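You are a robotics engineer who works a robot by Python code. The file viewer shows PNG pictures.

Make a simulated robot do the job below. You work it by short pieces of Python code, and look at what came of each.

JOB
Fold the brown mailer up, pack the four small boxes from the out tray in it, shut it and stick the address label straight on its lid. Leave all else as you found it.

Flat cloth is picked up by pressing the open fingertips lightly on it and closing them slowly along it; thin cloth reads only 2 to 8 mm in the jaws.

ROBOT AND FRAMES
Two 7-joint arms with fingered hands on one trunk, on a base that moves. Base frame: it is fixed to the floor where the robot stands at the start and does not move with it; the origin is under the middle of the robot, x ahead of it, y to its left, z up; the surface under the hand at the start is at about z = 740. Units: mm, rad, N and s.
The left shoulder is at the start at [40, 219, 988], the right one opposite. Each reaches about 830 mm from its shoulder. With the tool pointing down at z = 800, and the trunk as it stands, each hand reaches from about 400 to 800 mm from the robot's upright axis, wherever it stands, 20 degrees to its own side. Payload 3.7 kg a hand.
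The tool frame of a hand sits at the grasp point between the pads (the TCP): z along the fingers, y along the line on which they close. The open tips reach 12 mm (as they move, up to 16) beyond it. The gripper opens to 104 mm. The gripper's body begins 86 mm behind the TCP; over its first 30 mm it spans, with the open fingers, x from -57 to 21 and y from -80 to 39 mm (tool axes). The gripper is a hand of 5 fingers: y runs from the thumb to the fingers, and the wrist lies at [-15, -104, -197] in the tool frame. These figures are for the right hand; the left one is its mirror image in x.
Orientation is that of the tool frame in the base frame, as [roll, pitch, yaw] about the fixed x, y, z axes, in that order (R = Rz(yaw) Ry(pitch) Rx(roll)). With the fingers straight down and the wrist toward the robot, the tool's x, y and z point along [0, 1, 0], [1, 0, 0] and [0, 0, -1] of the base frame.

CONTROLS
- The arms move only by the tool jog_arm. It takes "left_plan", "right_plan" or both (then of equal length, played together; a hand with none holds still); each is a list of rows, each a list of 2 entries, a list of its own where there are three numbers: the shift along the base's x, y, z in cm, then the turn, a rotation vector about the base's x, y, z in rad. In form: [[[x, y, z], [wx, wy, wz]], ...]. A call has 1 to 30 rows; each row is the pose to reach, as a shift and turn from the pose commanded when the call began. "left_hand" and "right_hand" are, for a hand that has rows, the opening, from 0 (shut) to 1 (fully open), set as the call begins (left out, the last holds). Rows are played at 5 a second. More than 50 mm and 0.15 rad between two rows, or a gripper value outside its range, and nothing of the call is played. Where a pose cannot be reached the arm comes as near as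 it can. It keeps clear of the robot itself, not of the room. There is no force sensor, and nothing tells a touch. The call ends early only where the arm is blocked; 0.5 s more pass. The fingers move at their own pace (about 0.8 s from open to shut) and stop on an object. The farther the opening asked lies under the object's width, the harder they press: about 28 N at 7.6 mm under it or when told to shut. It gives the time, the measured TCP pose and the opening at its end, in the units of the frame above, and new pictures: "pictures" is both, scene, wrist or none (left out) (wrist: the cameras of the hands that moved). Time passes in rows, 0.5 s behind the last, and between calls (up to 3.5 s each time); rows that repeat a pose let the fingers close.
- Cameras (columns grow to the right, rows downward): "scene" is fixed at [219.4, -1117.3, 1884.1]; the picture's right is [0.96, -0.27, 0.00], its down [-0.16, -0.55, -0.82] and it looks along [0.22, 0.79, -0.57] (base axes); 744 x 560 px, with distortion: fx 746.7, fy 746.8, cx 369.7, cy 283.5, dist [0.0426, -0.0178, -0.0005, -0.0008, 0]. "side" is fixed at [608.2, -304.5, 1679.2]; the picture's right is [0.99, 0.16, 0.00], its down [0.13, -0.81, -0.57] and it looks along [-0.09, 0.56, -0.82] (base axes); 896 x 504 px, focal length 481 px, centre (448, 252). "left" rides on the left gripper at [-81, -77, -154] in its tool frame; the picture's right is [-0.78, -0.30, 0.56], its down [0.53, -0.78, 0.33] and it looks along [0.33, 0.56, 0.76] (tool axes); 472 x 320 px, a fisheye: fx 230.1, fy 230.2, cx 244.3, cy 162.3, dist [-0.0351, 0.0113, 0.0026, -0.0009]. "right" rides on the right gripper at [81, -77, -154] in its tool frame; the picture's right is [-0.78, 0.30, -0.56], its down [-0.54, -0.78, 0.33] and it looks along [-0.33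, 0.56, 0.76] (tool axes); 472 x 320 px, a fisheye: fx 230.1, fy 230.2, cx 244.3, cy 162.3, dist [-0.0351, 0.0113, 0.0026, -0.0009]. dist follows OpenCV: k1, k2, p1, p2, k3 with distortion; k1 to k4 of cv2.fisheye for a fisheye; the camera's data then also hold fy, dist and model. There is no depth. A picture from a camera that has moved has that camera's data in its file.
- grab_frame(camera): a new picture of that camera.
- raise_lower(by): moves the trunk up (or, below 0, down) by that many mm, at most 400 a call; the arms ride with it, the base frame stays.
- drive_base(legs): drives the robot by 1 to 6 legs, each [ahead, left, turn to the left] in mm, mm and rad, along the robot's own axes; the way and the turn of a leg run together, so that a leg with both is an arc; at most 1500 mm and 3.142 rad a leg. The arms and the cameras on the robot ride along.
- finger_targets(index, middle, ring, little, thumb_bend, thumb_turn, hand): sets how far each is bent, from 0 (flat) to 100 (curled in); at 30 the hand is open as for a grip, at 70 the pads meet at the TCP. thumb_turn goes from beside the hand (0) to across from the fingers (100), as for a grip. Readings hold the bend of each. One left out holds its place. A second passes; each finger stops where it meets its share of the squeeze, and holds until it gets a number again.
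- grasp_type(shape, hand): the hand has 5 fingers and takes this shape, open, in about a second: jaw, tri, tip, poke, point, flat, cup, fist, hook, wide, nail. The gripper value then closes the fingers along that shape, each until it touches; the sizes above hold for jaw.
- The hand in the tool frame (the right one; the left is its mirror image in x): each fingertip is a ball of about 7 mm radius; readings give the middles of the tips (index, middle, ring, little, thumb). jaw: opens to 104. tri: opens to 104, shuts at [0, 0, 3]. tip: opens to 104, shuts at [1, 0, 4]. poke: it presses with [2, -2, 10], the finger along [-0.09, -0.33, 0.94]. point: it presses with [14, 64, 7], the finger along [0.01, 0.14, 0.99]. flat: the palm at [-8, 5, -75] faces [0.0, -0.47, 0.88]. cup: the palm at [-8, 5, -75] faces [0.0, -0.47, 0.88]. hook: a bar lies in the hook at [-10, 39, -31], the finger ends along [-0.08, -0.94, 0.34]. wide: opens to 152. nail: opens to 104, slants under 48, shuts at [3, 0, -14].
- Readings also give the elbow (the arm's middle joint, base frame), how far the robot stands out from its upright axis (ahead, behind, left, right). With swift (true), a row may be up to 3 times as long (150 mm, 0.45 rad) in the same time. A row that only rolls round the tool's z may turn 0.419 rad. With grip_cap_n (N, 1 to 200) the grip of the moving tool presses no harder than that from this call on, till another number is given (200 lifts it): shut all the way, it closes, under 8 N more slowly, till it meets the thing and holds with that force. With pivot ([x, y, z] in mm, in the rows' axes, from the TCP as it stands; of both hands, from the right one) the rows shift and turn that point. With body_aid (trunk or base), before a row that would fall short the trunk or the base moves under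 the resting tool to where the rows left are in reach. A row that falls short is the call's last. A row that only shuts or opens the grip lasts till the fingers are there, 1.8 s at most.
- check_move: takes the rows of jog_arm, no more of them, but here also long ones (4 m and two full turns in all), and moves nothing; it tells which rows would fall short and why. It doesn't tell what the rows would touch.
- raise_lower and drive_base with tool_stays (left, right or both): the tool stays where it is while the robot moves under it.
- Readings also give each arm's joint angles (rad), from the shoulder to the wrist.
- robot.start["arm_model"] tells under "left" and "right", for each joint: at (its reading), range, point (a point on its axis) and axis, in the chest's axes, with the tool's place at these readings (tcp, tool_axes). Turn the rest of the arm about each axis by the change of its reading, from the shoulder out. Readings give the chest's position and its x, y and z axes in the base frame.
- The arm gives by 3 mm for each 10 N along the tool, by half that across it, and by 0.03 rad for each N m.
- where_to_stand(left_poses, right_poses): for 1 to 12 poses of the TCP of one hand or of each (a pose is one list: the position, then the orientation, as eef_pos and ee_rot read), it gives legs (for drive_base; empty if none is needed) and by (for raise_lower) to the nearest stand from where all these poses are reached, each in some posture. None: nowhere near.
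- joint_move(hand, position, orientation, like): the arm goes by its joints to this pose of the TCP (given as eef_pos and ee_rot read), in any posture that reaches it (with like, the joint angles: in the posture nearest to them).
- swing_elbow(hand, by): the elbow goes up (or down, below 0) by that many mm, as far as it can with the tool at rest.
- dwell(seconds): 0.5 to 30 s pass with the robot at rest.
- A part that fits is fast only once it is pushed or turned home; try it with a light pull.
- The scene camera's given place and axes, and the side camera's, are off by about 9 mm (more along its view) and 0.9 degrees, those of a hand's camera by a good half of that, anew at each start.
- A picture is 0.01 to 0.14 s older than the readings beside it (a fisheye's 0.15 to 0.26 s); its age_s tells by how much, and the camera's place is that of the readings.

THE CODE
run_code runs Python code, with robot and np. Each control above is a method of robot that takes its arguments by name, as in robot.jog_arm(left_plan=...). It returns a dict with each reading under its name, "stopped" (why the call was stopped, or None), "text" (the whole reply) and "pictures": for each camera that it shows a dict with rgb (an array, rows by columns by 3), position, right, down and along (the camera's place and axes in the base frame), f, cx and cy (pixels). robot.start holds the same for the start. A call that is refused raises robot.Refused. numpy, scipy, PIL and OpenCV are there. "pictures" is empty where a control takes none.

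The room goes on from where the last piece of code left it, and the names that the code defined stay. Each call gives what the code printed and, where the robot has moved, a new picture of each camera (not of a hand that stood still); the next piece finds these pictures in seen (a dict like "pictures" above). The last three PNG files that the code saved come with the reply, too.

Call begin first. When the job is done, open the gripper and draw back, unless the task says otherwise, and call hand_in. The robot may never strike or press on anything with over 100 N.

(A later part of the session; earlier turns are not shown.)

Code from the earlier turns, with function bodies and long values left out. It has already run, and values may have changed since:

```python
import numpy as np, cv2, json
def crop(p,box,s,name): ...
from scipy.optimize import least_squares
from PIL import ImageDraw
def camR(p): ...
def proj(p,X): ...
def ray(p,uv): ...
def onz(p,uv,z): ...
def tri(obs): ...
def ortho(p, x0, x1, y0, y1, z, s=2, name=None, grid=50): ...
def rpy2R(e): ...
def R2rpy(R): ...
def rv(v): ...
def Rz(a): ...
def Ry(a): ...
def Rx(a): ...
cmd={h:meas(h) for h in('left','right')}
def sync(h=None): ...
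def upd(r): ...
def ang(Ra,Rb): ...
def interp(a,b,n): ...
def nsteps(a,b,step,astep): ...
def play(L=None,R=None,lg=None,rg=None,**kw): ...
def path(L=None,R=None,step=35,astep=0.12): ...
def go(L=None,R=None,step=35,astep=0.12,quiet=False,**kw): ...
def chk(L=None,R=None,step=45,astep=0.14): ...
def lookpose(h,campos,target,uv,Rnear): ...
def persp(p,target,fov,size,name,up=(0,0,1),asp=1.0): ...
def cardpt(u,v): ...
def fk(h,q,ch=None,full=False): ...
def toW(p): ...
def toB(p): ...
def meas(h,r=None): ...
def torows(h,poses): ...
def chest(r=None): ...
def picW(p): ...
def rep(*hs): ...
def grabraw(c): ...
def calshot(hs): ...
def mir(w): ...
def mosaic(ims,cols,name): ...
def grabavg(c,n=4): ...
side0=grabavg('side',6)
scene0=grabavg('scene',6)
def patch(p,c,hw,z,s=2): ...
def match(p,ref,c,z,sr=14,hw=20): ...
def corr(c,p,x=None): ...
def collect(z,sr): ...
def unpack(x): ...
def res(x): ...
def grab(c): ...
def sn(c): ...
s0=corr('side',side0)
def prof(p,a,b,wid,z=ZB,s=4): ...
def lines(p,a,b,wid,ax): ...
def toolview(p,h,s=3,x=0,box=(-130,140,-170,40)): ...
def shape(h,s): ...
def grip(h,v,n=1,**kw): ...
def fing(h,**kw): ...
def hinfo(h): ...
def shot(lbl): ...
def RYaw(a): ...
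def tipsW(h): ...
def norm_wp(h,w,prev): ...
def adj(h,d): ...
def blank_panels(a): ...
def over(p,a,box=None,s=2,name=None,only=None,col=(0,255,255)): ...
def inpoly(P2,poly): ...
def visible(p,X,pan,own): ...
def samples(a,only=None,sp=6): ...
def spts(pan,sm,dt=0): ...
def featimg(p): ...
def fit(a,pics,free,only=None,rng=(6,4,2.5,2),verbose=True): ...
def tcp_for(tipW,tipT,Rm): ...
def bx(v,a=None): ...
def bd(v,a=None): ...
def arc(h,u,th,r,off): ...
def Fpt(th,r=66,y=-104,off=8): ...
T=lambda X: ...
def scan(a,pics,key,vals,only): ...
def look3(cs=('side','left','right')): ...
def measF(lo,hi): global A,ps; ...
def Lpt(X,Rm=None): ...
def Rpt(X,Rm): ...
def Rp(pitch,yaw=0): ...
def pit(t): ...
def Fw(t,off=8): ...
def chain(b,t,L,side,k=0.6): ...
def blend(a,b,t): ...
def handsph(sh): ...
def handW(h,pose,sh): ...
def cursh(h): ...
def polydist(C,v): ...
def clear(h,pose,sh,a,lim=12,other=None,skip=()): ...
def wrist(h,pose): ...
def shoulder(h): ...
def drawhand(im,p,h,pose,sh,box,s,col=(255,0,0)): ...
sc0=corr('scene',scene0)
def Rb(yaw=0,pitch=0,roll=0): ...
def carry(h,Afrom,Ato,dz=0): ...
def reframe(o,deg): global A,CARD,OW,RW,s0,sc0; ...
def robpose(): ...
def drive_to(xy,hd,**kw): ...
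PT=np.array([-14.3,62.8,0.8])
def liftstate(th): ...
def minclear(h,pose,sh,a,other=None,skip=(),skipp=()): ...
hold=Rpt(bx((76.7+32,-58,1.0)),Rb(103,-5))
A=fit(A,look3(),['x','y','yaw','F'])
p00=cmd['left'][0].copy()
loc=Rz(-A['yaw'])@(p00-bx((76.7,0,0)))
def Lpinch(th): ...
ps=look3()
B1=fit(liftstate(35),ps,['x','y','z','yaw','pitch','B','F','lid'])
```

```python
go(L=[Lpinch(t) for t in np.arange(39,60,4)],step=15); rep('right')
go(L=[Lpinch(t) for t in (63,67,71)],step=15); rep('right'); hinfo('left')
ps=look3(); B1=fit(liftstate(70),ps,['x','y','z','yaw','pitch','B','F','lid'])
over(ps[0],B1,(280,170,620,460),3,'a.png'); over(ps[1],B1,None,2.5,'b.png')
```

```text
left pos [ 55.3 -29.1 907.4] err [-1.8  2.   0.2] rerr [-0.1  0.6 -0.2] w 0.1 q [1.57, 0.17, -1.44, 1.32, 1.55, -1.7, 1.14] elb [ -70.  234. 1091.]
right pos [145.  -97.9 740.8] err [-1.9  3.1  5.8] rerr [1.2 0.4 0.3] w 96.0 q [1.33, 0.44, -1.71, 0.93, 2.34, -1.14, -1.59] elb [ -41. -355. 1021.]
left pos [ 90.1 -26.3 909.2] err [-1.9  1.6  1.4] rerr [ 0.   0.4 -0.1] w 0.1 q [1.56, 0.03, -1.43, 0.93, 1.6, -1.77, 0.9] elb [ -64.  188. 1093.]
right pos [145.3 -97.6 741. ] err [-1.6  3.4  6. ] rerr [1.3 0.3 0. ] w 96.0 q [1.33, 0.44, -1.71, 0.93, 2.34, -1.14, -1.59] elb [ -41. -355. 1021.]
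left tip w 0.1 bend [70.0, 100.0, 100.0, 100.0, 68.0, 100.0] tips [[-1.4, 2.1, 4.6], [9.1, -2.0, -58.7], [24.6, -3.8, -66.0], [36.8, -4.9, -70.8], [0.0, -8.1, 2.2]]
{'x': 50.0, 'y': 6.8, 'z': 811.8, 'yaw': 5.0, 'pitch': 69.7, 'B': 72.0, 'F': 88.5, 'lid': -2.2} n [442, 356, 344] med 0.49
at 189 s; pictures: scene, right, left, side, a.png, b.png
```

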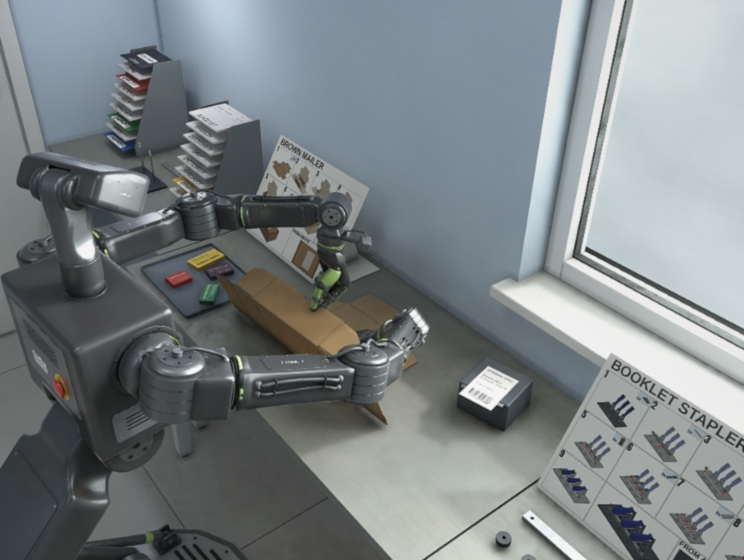

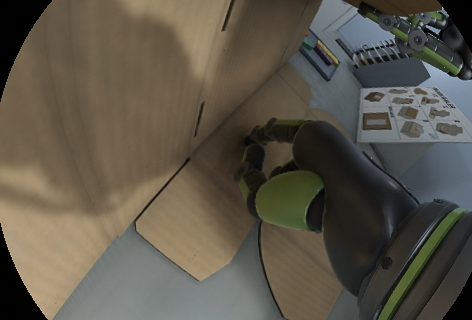

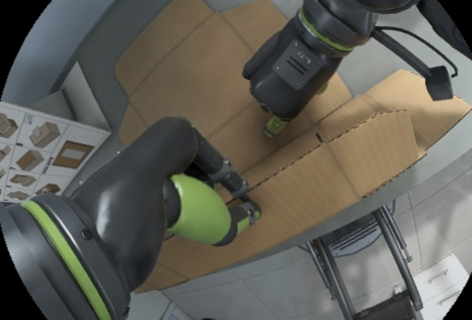

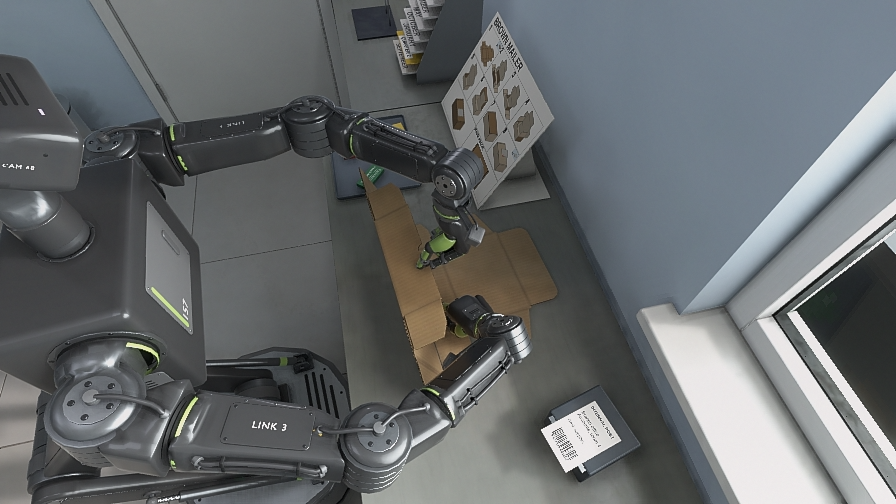

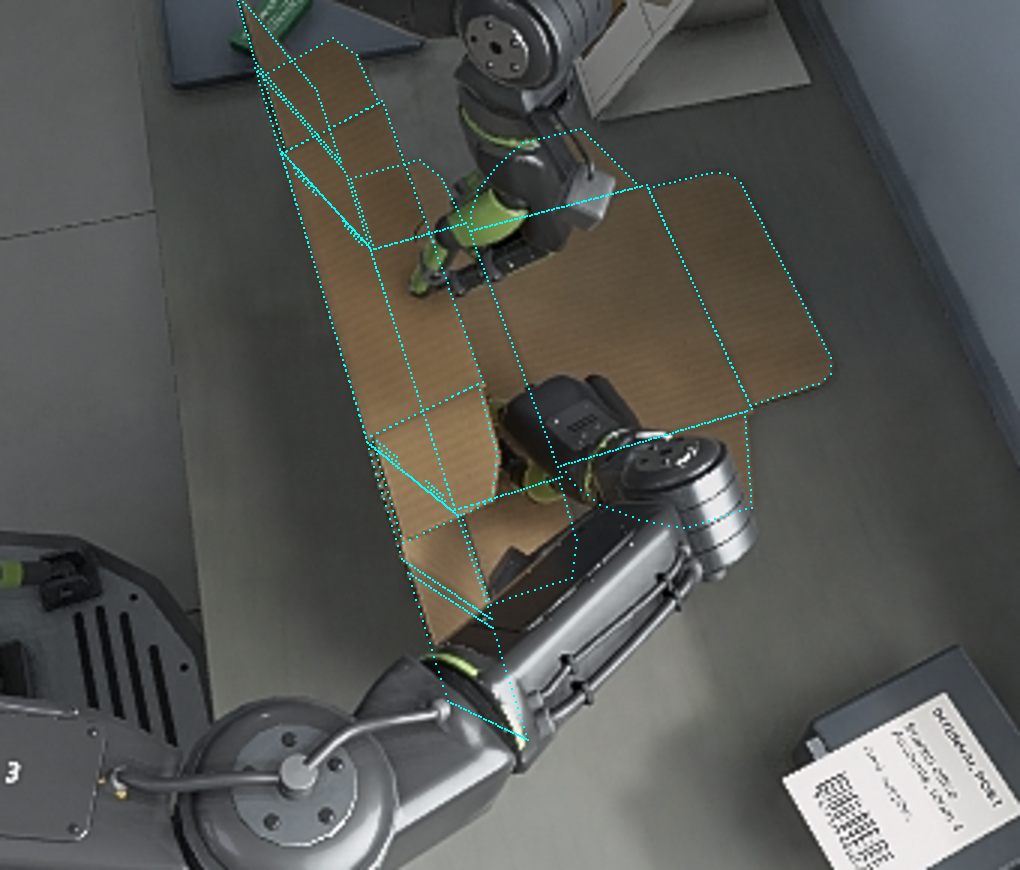

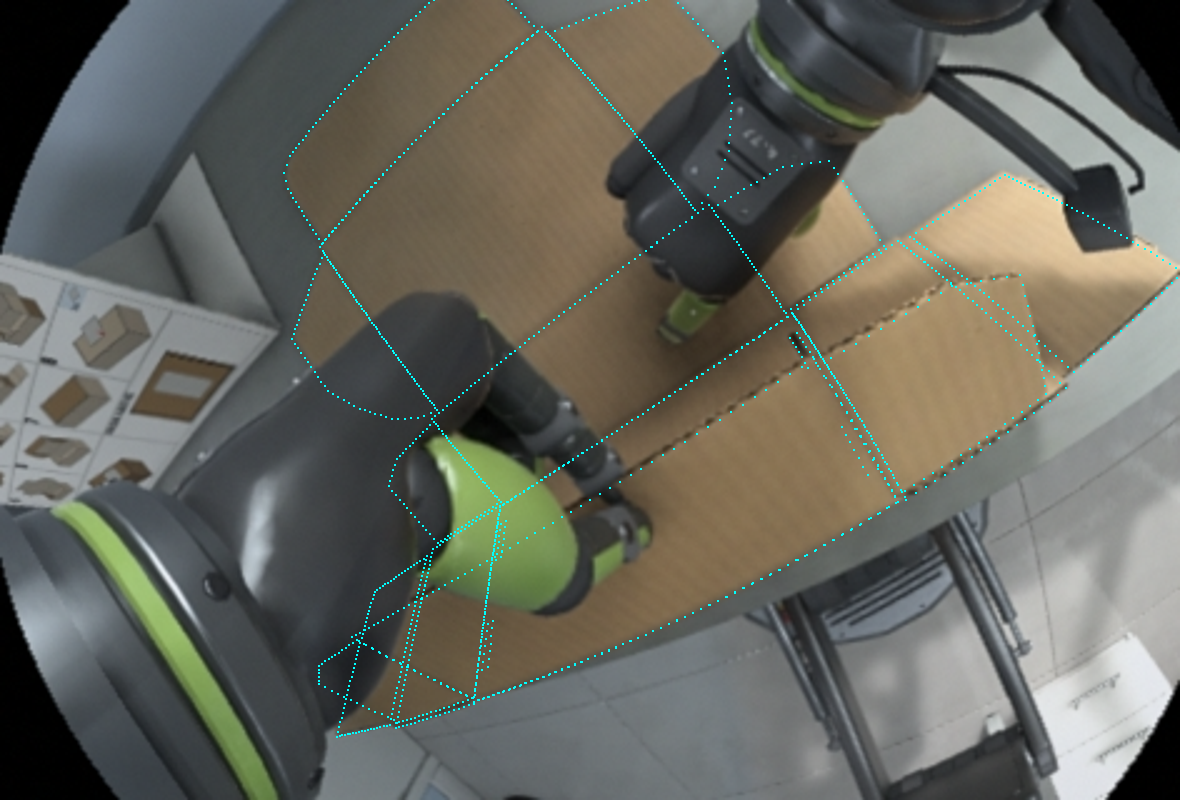

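```python
go(L=[Lpinch(t) for t in (74,77)],step=15,quiet=True); rep()
go(L=[Lpinch(t) for t in np.arange(72,39,-4)],step=15)
go(R=[cmd['right'][0]+[0,0,20],cmd['right'][0]+[15,-60,60],cmd['right'][0]+[10,-200,130]],step=25)
go(L=[Lpinch(t) for t in np.arange(36,-1,-4)],step=15)
ps=look3(); LO=['B','lid','T','WL','WR','BEL','BER']
A['B']=scan(A,ps,'B',np.arange(20,55,1.5),LO); A=fit(A,ps,['x','y','yaw','B','F','lid'])
over(ps[0],A,(280,150,620,460),3,'a.png'); over(ps[1],A,None,2.5,'b.png')
```

```text
left pos [106.8 -25.7 907.3] err [-2.5  0.6  1.9] rerr [ 0.   0.5 -0.2] w 0.1 q [1.57, -0.03, -1.44, 0.78, 1.58, -1.77, 0.81] elb [ -62.  172. 1094.]
right pos [145.3 -97.9 740.9] err [-1.6  3.1  5.9] rerr [1.3 0.2 0. ] w 96.0 q [1.33, 0.44, -1.71, 0.93, 2.34, -1.14, -1.59] elb [ -41. -355. 1021.]
left pos [  2.4 -34.9 892.9] err [-2.   1.   1.5] rerr [-0.2 -0.3  0.2] w 0.1 q [1.57, 0.28, -1.5, 1.8, 1.36, -1.62, 1.5] elb [ -78.  261. 1098.]
right pos [ 155.9 -300.8  865.8] err [-0.9  0.2  0.8] rerr [-0.  -0.2  0.3] w 0.0 q [1.51, 0.8, -1.63, 0.93, 2.33, -1.55, -1.71] elb [ -82. -457. 1086.]
left pos [-74.5 -42.2 809.6] err [0.3 0.9 0.6] rerr [-0.2 -0.   0.2] w 0.1 q [1.44, 0.15, -1.88, 2.26, 0.67, -1.8, 2.14] elb [ -70.  226. 1056.]
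B scan [(30.5, 96.4), (29.0, 85.7), (32.0, 81.3), (27.5, 77.0)]
{'x': -5.6, 'y': -2.0, 'yaw': 3.9, 'B': 32.5, 'F': 92.4, 'lid': 0.2} n [677, 427, 556] med 0.46
at 197 s; pictures: scene, right, left, side, a.png, b.png
```

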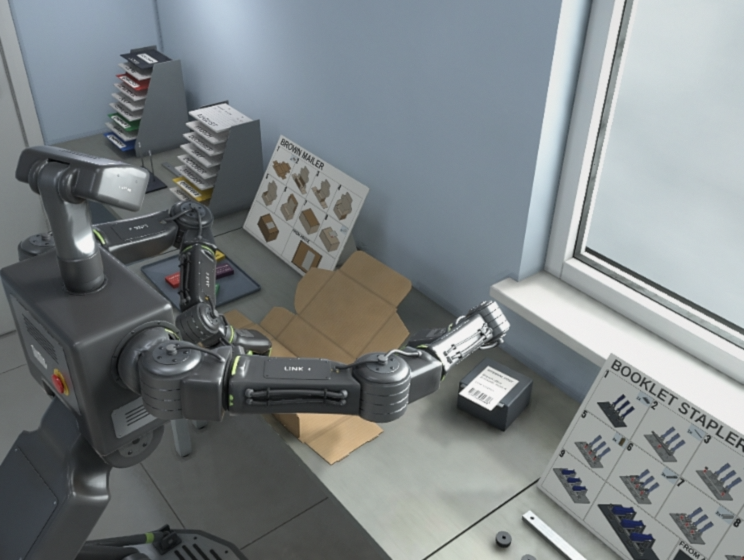

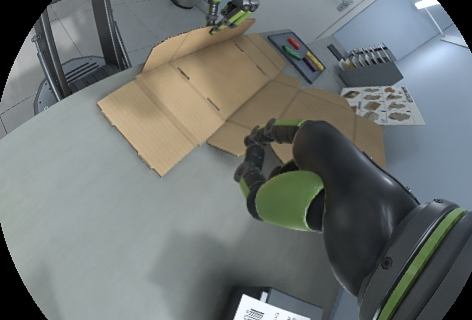

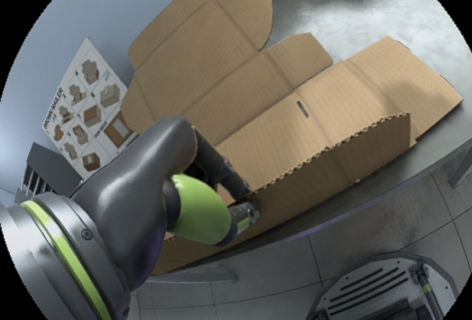

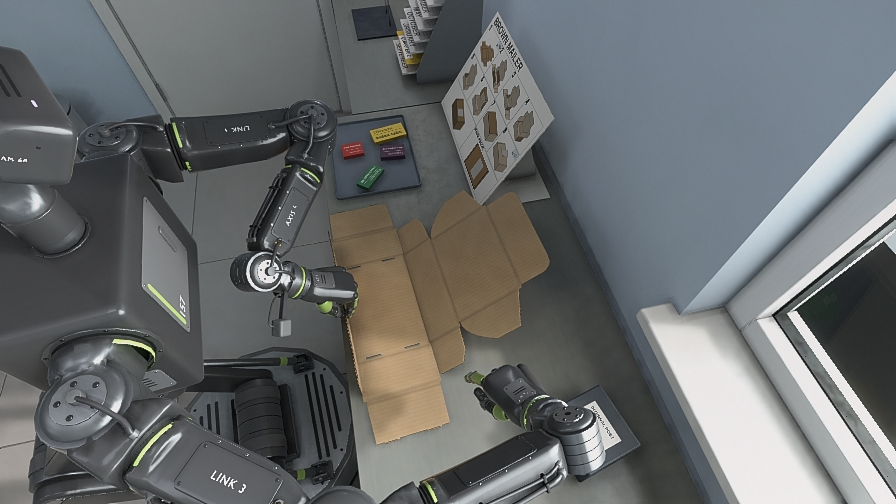

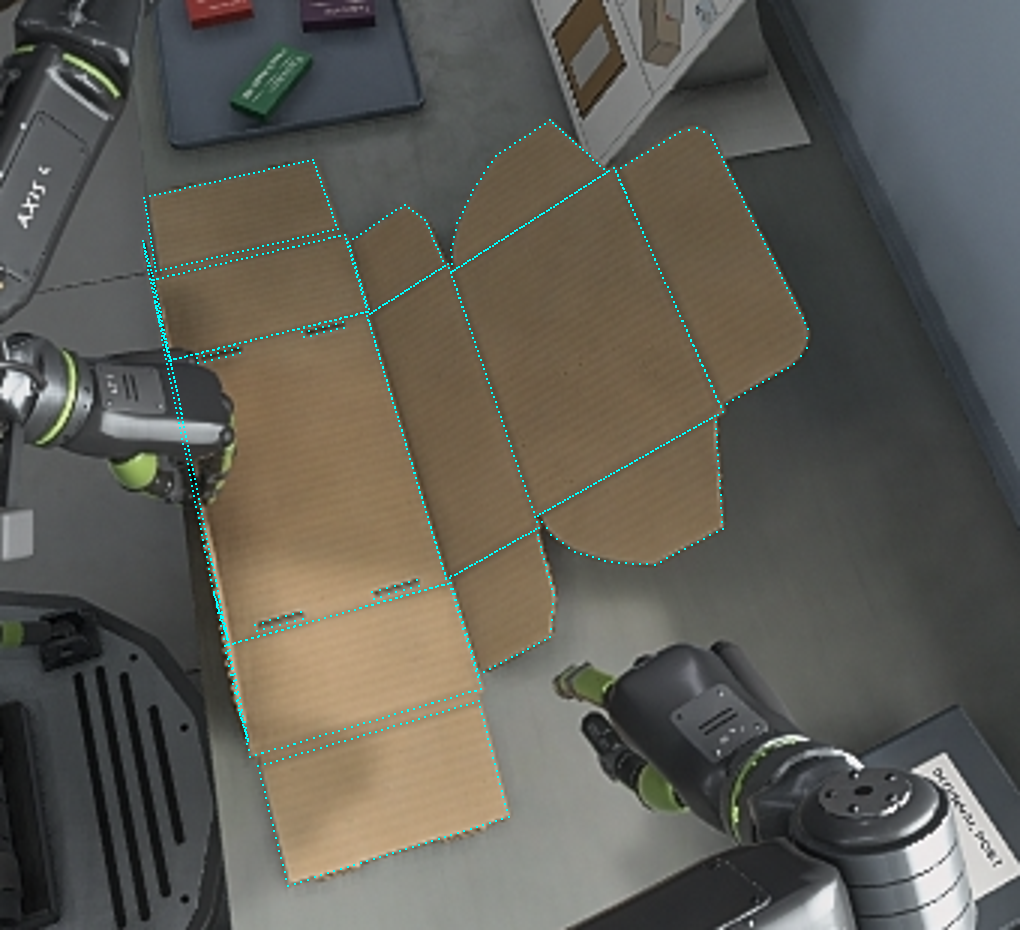

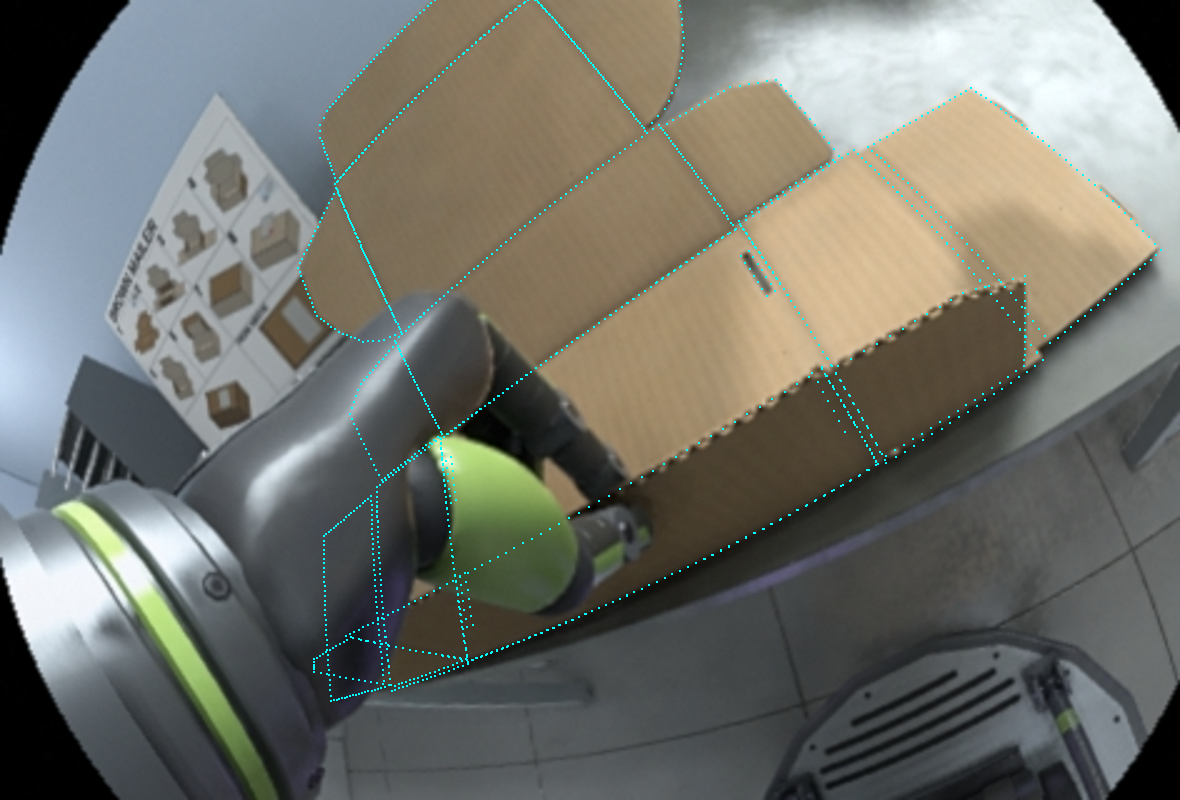

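```python
FL=np.array([10.5,105.5,-19.])
Bs=dict(A,F=90,lid=0)
out=[]
for sh,tt in(('flat',FL),('point',PT)):
  for x in(-10,0,10,20,30):
    for yaw in(0,-20,-40):
      for pitch in(-20,-10,0,8,16):
        Rm=Rb(yaw,pitch); pose=(tcp_for(bx((x,-50,8)),tt,Rm),Rm)
        C,R_,N=handW('left',pose,sh); pan=blank_panels(dict(Bs,z=741)); cF=min((polydist(C,pan[k])-R_-1.2).min() for k in('F','FEL'))
        if cF<4: continue
        pan=blank_panels(dict(Bs,z=741,B=134)); cB=(polydist(C,pan['B'])-R_-1.2).min()
        for b in range(100,150,2):
            pan=blank_panels(dict(Bs,z=741,B=b))
            if min((polydist(C,pan[k])-R_-1.2).min() for k in('B','lid','T','WL'))<0: break
        out.append((b,sh,x,yaw,pitch,round(cF),round(cB)))
for o in sorted(out,reverse=True)[:16]: print(o)
```

```text
(124, 'point', 30, 0, 0, 13, -3)
(124, 'point', 10, 0, 8, 5, 10)
(122, 'point', 20, 0, 8, 15, 0)
(122, 'point', 20, -20, 0, 10, 5)
(122, 'flat', 30, 0, 16, 11, -2)
(120, 'point', 10, -20, 8, 11, 9)
(120, 'point', 0, -40, 0, 6, 11)
(120, 'flat', 30, -20, 16, 6, -8)
(118, 'point', 30, 0, 8, 25, -9)
(118, 'point', 30, -20, 0, 20, -4)
(118, 'point', 20, -40, -10, 7, -3)
(118, 'point', 0, 0, 16, 5, 13)
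(116, 'point', 20, -20, 8, 21, -1)
(116, 'point', 10, 0, 16, 15, 3)
(116, 'point', 10, -40, 0, 16, 2)
(116, 'point', 0, -20, 16, 10, 12)
at 197 s; pictures: none, as the robot has not moved
```

```python
def Bpt(phi,r,y,off=0): return bx(arc((76.7,y,0),(1,0,0),phi,r,off))
def Wp(phi,y=-160): return Rpt(Bpt(phi,167,y),Rb(np.interp(phi,[28,90],[62,85]),-48))
for phi,st_ in[(26,dict(B=32.5)),(50,dict(B=47,lid=8,WR=10)),(80,dict(B=66,lid=17,WR=20)),(112,dict(B=92,lid=21,WR=22))]:
    w=Wp(phi); print(phi,clear('right',w,'point',dict(A,**st_),15),wrist('right',w),np.linalg.norm(wrist('right',w)-shoulder('right')))
Rm=Rb(-15,3); LH=(tcp_for(bx((16,-50,8)),PT,Rm),Rm); print(clear('left',LH,'point',dict(A,B=134,lid=-15,F=90),20),wrist('left',LH),shoulder('left'))
w0=Wp(25,-225)
r=chk(R=[(w0[0]+[0,-20,70],w0[1]),w0,Wp(25),Wp(50),Wp(80),Wp(112)])
```

```text
26 ['WR-idx2 -4'] [ 152.6 -394.3  822.6] 577.0903391796601
50 ['WR-idx2 -3'] [ 145.9 -406.   877.3] 549.5209890776408
80 ['WR-idx3 -3'] [ 118.2 -414.8  913.8] 513.1407266964994
112 ['WR-idx3 -7'] [  43.7 -420.1  904.2] 454.31783899323136
['base-idx3 -0', 'F-th1 8', 'B-idx1 7', 'lid-palm -12', 'T-wrist 5', 'table-idx3 2'] [-133.9    7.9  955.3] [-379.3  165.9 1103.5]
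every row is in reach
right fingertips at the last pose, as now bent (base frame): [[463.0, 28.0, 896.0], [518.0, -48.0, 883.0], [534.0, -48.0, 884.0], [546.0, -46.0, 887.0], [475.0, -13.0, 891.0]]
at 197 s; pictures: scene, side
```

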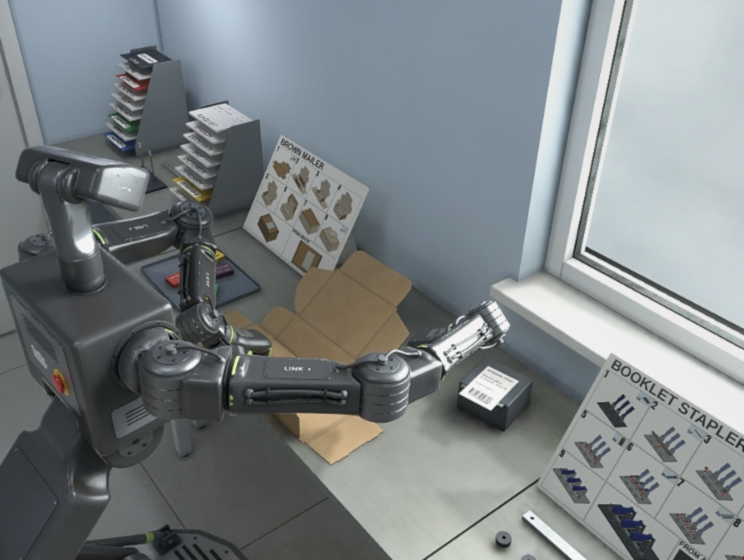

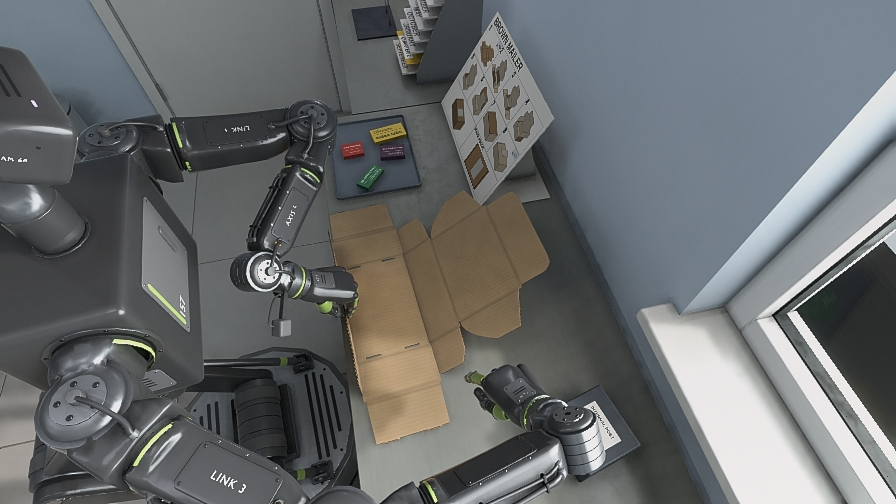

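```python
out=[]
for t in(0,0.25,0.45,0.6):
  sh=blend('jaw1','jaw0',t)
  for x in(-50,-42,-34,-26,-18):
    for pitch in(-8,0,8):
        Rm=Rb(0,pitch); tt=sh[1]*[-1,1,1]; pose=(tcp_for(bx((x,-60,9)),tt,Rm),Rm)
        C,R_,N=handW('left',pose,sh); pan=blank_panels(dict(Bs,z=741)); d=polydist(C,pan['F'])-R_-1.2; cF=d.min(); nF=N[d.argmin()]
        if cF<0: continue
        for b in range(110,150,2):
            pan=blank_panels(dict(Bs,z=741,B=b)); ds=np.min([(polydist(C,pan[k])-R_-1.2) for k in('B','lid','T','WL')],0)
            if ds.min()<0: break
        out.append((b,str(N[ds.argmin()]),t,x,pitch,round(cF),str(nF)))
for o in sorted(out,reverse=True)[:20]: print(o)
```

```text
(142, 'flange', 0.25, -34, -8, 1, 'palm')
(142, 'flange', 0, -18, -8, 0, 'palm')
(140, 'flange', 0.6, -42, -8, 4, 'palm')
(140, 'flange', 0.6, -50, -8, 4, 'palm')
(140, 'flange', 0.45, -34, -8, 3, 'palm')
(140, 'flange', 0.45, -42, -8, 3, 'palm')
(140, 'flange', 0.25, -26, -8, 2, 'palm')
(138, 'mid1', 0.6, -34, -8, 5, 'th3')
(138, 'mid1', 0.45, -26, -8, 7, 'palm')
(138, 'mid1', 0.25, -18, -8, 4, 'palm')
(138, 'flange', 0.25, -42, 0, 6, 'palm')
(138, 'flange', 0.25, -50, 0, 1, 'palm')
(138, 'flange', 0, -34, 0, 3, 'palm')
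(136, 'wrist', 0.6, -50, 0, 9, 'palm')
(136, 'wrist', 0.45, -42, 0, 9, 'palm')
(136, 'mid1', 0.45, -18, -8, 2, 'th1')
(136, 'flange', 0.45, -50, 0, 8, 'palm')
(136, 'flange', 0.25, -34, 0, 8, 'palm')
(136, 'flange', 0, -26, 0, 8, 'palm')
(134, 'wrist', 0.6, -42, 0, 9, 'th1')
at 197 s; pictures: none, as the robot has not moved
```

```python
w0=Wp(24,-228)
go(R=[(w0[0]+[-10,-20,80],w0[1])]); go(R=[w0,Wp(24)],step=15)
grip('left',0.5,3); go(L=[cmd['left'][0]+[0,0,50]],quiet=True)
upd(robot.swing_elbow(hand='left',by=120)); shape('left','jaw'); grip('left',0.55,4); hinfo('left'); rep('left')
ps=look3(); A=fit(A,ps,['x','y','yaw','B','F','lid'])
over(ps[0],A,(280,150,620,460),3,'a.png'); over(ps[2],A,None,2.5,'b.png')
```

```text
right pos [ 222.  -278.5  843. ] err [-2.1  0.1  0.2] rerr [-0.1 -0.2 -0. ] w 0.0 q [0.81, 0.81, -0.76, 0.9, 2.61, -1.12, -1.71] elb [-143. -470.  957.]
right pos [ 228.8 -189.2  764.6] err [-0.6  1.6  1.8] rerr [-0.1 -0.2 -0. ] w 0.0 q [0.72, 0.54, -0.62, 0.78, 2.4, -1.06, -1.8] elb [-129. -401.  905.]
left jaw w 55.7 bend [48.0, 48.0, 48.0, 48.0, 49.0, 100.0] tips [[-5.5, 35.8, 4.3], [11.6, 34.9, 4.3], [27.1, 37.4, -0.2], [43.2, 37.4, -13.0], [-0.3, -35.4, 2.5]]
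left pos [-75.  -43.5 860.3] err [-0.2 -0.5  1.3] rerr [-0.1 -0.  -0.4] w 55.7 q [1.95, 0.01, -2.03, 2.31, 1.02, -1.46, 2.4] elb [ -81.  182. 1215.]
{'x': -5.6, 'y': -2.2, 'yaw': 3.0, 'B': 34.2, 'F': 90.9, 'lid': -0.3} n [571, 478, 415] med 0.41
at 210 s; pictures: scene, right, left, side, a.png, b.png
```

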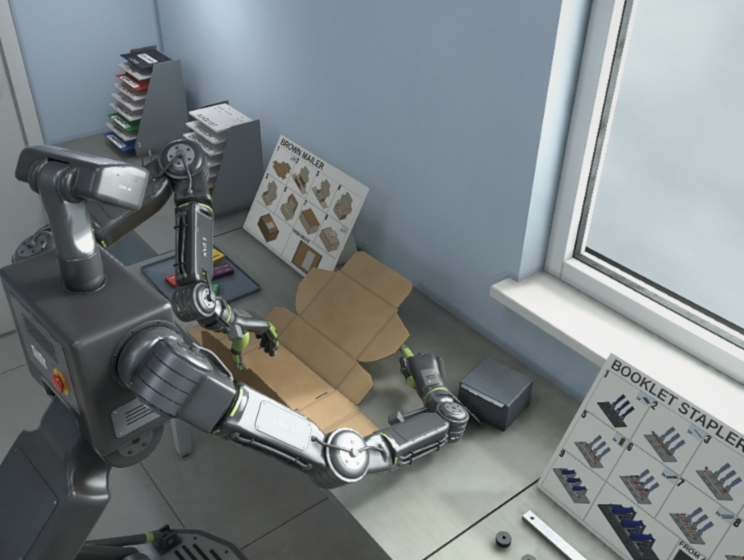

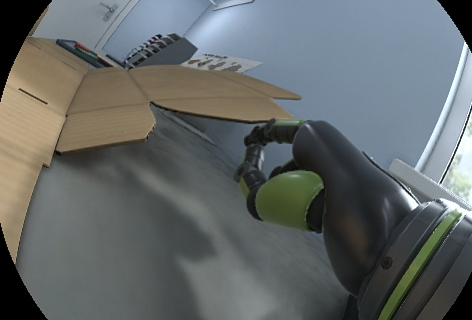

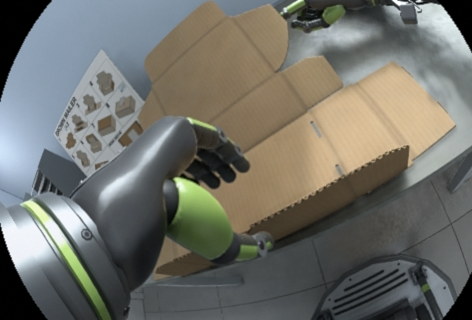

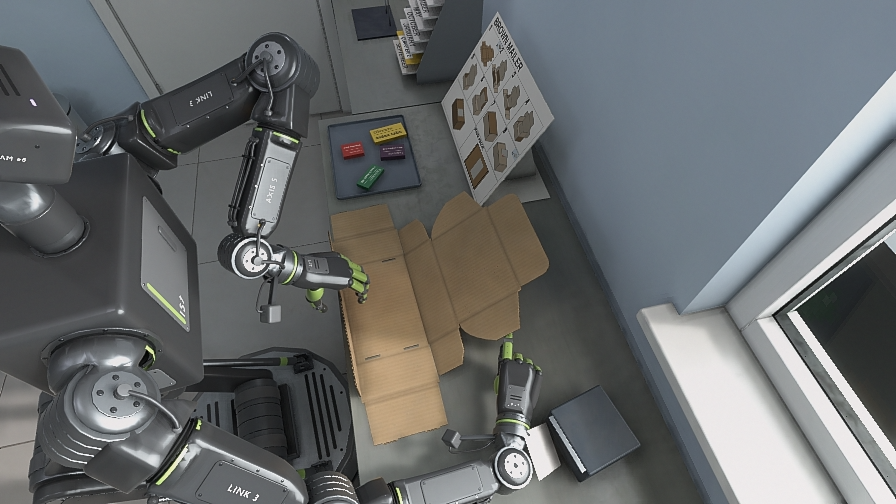

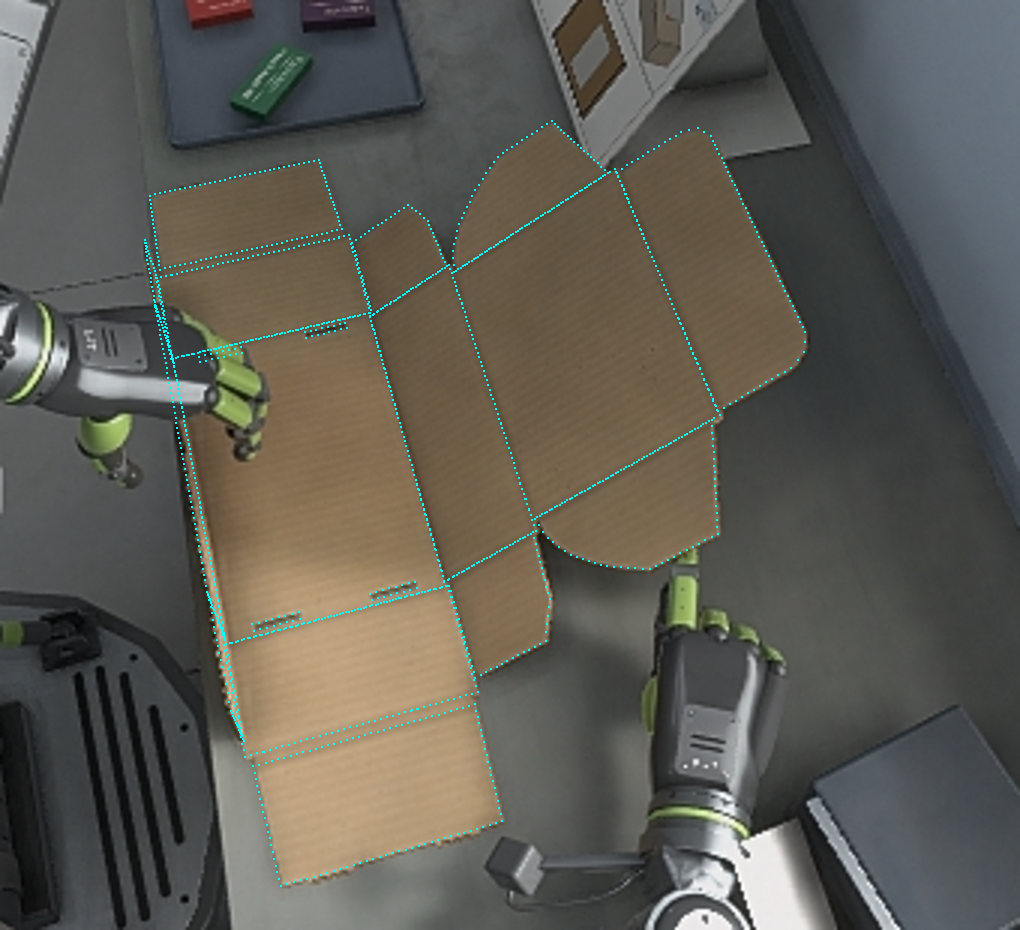

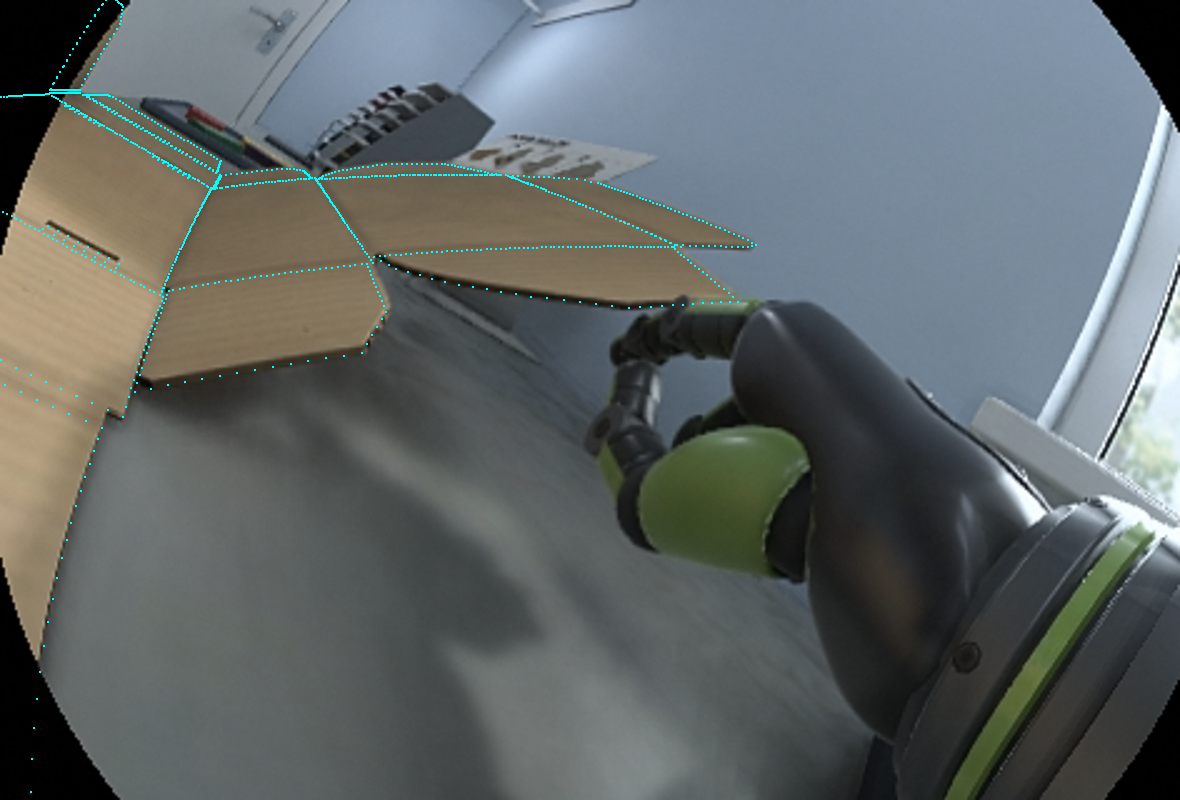

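```python
p1=grabavg('side',4); p2=grabavg('scene',4)
mosaic([over(p1,None,(470,360,660,504),5),over(p2,None,(400,330,560,474),5)],2,'a.png')
mosaic([over(side0,None,(470,360,660,504),5),over(scene0,None,(400,330,560,474),5)],2,'b.png')
```

```text
at 210 s; pictures: a.png, b.png
```

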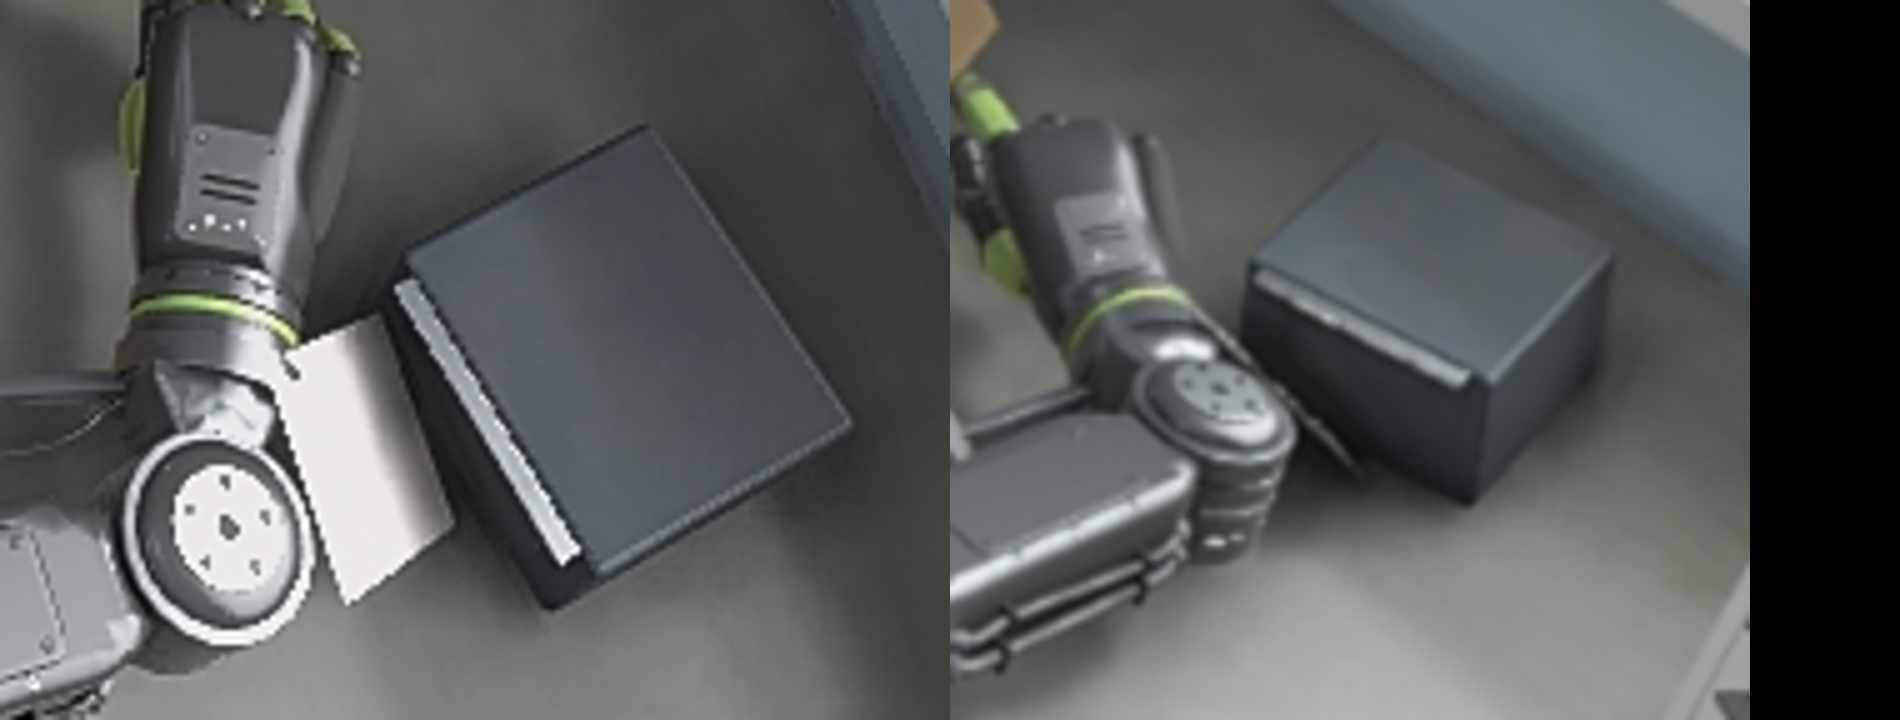

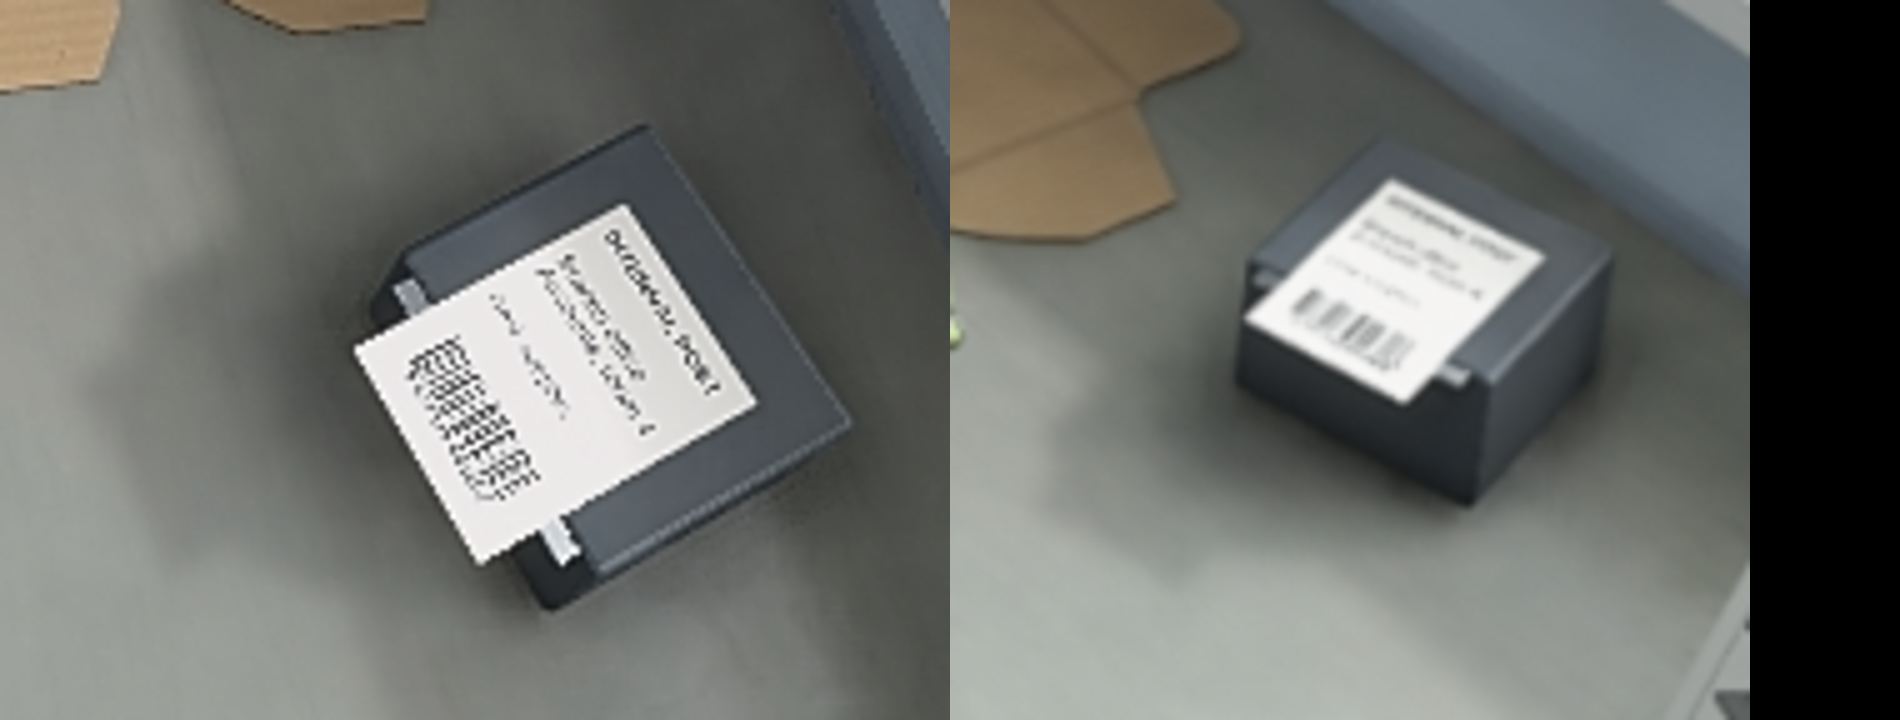

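```python
def S_(u,v): return (470+u/5-0.5,360+v/5-0.5)
def C_(u,v): return (400+(u-950)/5-0.5,330+v/5-0.5)
lab0=[]
for a,b in[((353,349),(1246,318)),((482,566),(1406,404)),((757,402),(1546,257)),((627,204),(1391,179))]:
    X,e=tri([(s0,S_(*a)),(sc0,C_(*b))]); lab0.append(X); print('label0',X,e)
lab0=np.array(lab0); print([np.linalg.norm(lab0[i]-lab0[(i+1)%4]) for i in range(4)])
disp=[]
for a,b in[((405,255),(1250,258)),((598,580),(1488,385)),((852,422),(1615,252)),((645,125),(1383,133)),((552,610),(1470,505)),((393,288),(1252,280)),((567,565),(1458,387))]:
    X,e=tri([(s0,S_(*a)),(sc0,C_(*b))]); disp.append(X); print('disp',X,e)
disp=np.array(disp)
LL,LW=115.,77.
def labcorn(x):
    Rm=Rz(x[2])@Ry(x[3]); return np.array([[0,LW/2,0],[0,-LW/2,0],[0,-LW/2,LL],[0,LW/2,LL]])@Rm.T+[x[0],x[1],740]
def f(x):
    c=labcorn(x); u=proj(p1,c); v=proj(p2,c)
    return np.r_[u[1]-S_(455,525),u[2]-S_(348,605),u[3]-S_(283,352),(v[1]-C_(1365,478))*0.5,(v[3]-C_(1190,305))*0.3]
s=least_squares(f,[250,-370,10,-15]); print(s.x,s.fun); print(labcorn(s.x)); labx=s.x
C,R_,N=handW('right',meas('right'),'point'); d=polydist(C,labcorn(s.x))-R_
for nm in np.unique(N): 
    if d[N==nm].min()<30: print(nm,d[N==nm].min())
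print(wrist('right',meas('right')))
```

```text
label0 [ 230.8 -344.1  815.9] [array([-0., -0.]), array([0., 0.])]
label0 [ 249.7 -419.   814.2] [array([-0.3, -0.2]), array([0.3, 0. ])]
label0 [ 361.  -391.6  814.3] [array([0.1, 0.1]), array([-0.1,  0. ])]
label0 [ 342.8 -318.   816.1] [array([-0.2, -0.1]), array([0.2, 0. ])]
[np.float64(77.29599088435697), np.float64(114.61053364617611), np.float64(75.81298237118449), np.float64(115.04988010805015)]
disp [ 259.6 -316.9  814. ] [array([-0.2, -0.1]), array([0.2, 0. ])]
disp [ 285.3 -431.3  813.7] [array([-0.6, -0.3]), array([ 0.5, -0. ])]
disp [ 391.6 -404.2  809.8] [array([-0.1, -0. ]), array([ 0.1, -0. ])]
disp [ 361.2 -293.3  816.3] [array([0.4, 0.2]), array([-0.3, -0. ])]
disp [ 287.4 -430.2  742.8] [array([-0.3, -0.2]), array([0.3, 0. ])]
disp [ 251.8 -326.5  812.7] [array([-0.2, -0.1]), array([0.2, 0. ])]
disp [ 277.1 -423.9  811.6] [array([-1. , -0.6]), array([0.9, 0. ])]
[ 256.9 -367.    11.9  -31.4] [ 1.6  5.   3.2 -5.9 -7.5 -0.2  7.1  0.7  1.7  0. ]
[[ 249.  -329.3  740. ]
 [ 264.9 -404.6  740. ]
 [ 206.3 -417.   838.1]
 [ 190.4 -341.7  838.1]]
flange -8.350235477017641
palm 13.24822994368796
wrist 1.871375724669683
[ 154.  -392.4  819. ]
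at 210 s; pictures: none, as the robot has not moved
```

```python
def labcorn(x):
    Rm=Rz(x[3])@Ry(x[4])@Rx(x[5]); return np.array([[0,LW/2,0],[0,-LW/2,0],[0,-LW/2,LL],[0,LW/2,LL]])@Rm.T+x[:3]
def f(x):
    c=labcorn(x); u=proj(p1,c); v=proj(p2,c); a=np.array(C_(1190,305)); b=np.array(C_(1365,478)); n=np.array([-(b-a)[1],(b-a)[0]]); n/=np.linalg.norm(n)
    return np.r_[u[1]-S_(455,525),u[2]-S_(348,605),u[3]-S_(283,352),(u[0]-S_(378,312))*0.5,(v-a)@n*0.2,(c[:2,2].min()-740)*1.0]
s=least_squares(f,[250,-370,740,0,-15,0]); print(s.x,s.fun); c=labcorn(s.x); print(c); labx=s.x
def poly(im,p,c,box,s,col=(255,0,0)):
    d=ImageDraw.Draw(im); uv=(proj(p,c)+.5-np.array(box[:2]))*s; d.line([tuple(u) for u in uv]+[tuple(uv[0])],fill=col); return im
b1=(500,400,600,504); b2=(420,360,510,450)
mosaic([poly(over(p1,None,b1,9),p1,c,b1,9),poly(over(p2,None,b2,10),p2,c,b2,10)],2,'a.png')
d=polydist(C,c)-R_
for nm in np.unique(N): 
    if d[N==nm].min()<30: print(nm,d[N==nm].min())
```

```text
[ 262.5 -359.1  749.5   -7.9  -32.7   17.6] [-0.7  0.3  0.2 -0.6 -0.9  0.6  0.8 -0.3 -1.8 -1.6 -2.  -2.2 -0.3]
[[ 261.3 -321.9  759.3]
 [ 263.8 -396.3  739.7]
 [ 200.3 -422.7  831.9]
 [ 197.9 -348.3  851.6]]
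flange -2.892421601639196
palm 17.245409039786637
wrist 1.7995028299428455
at 210 s; pictures: a.png
```

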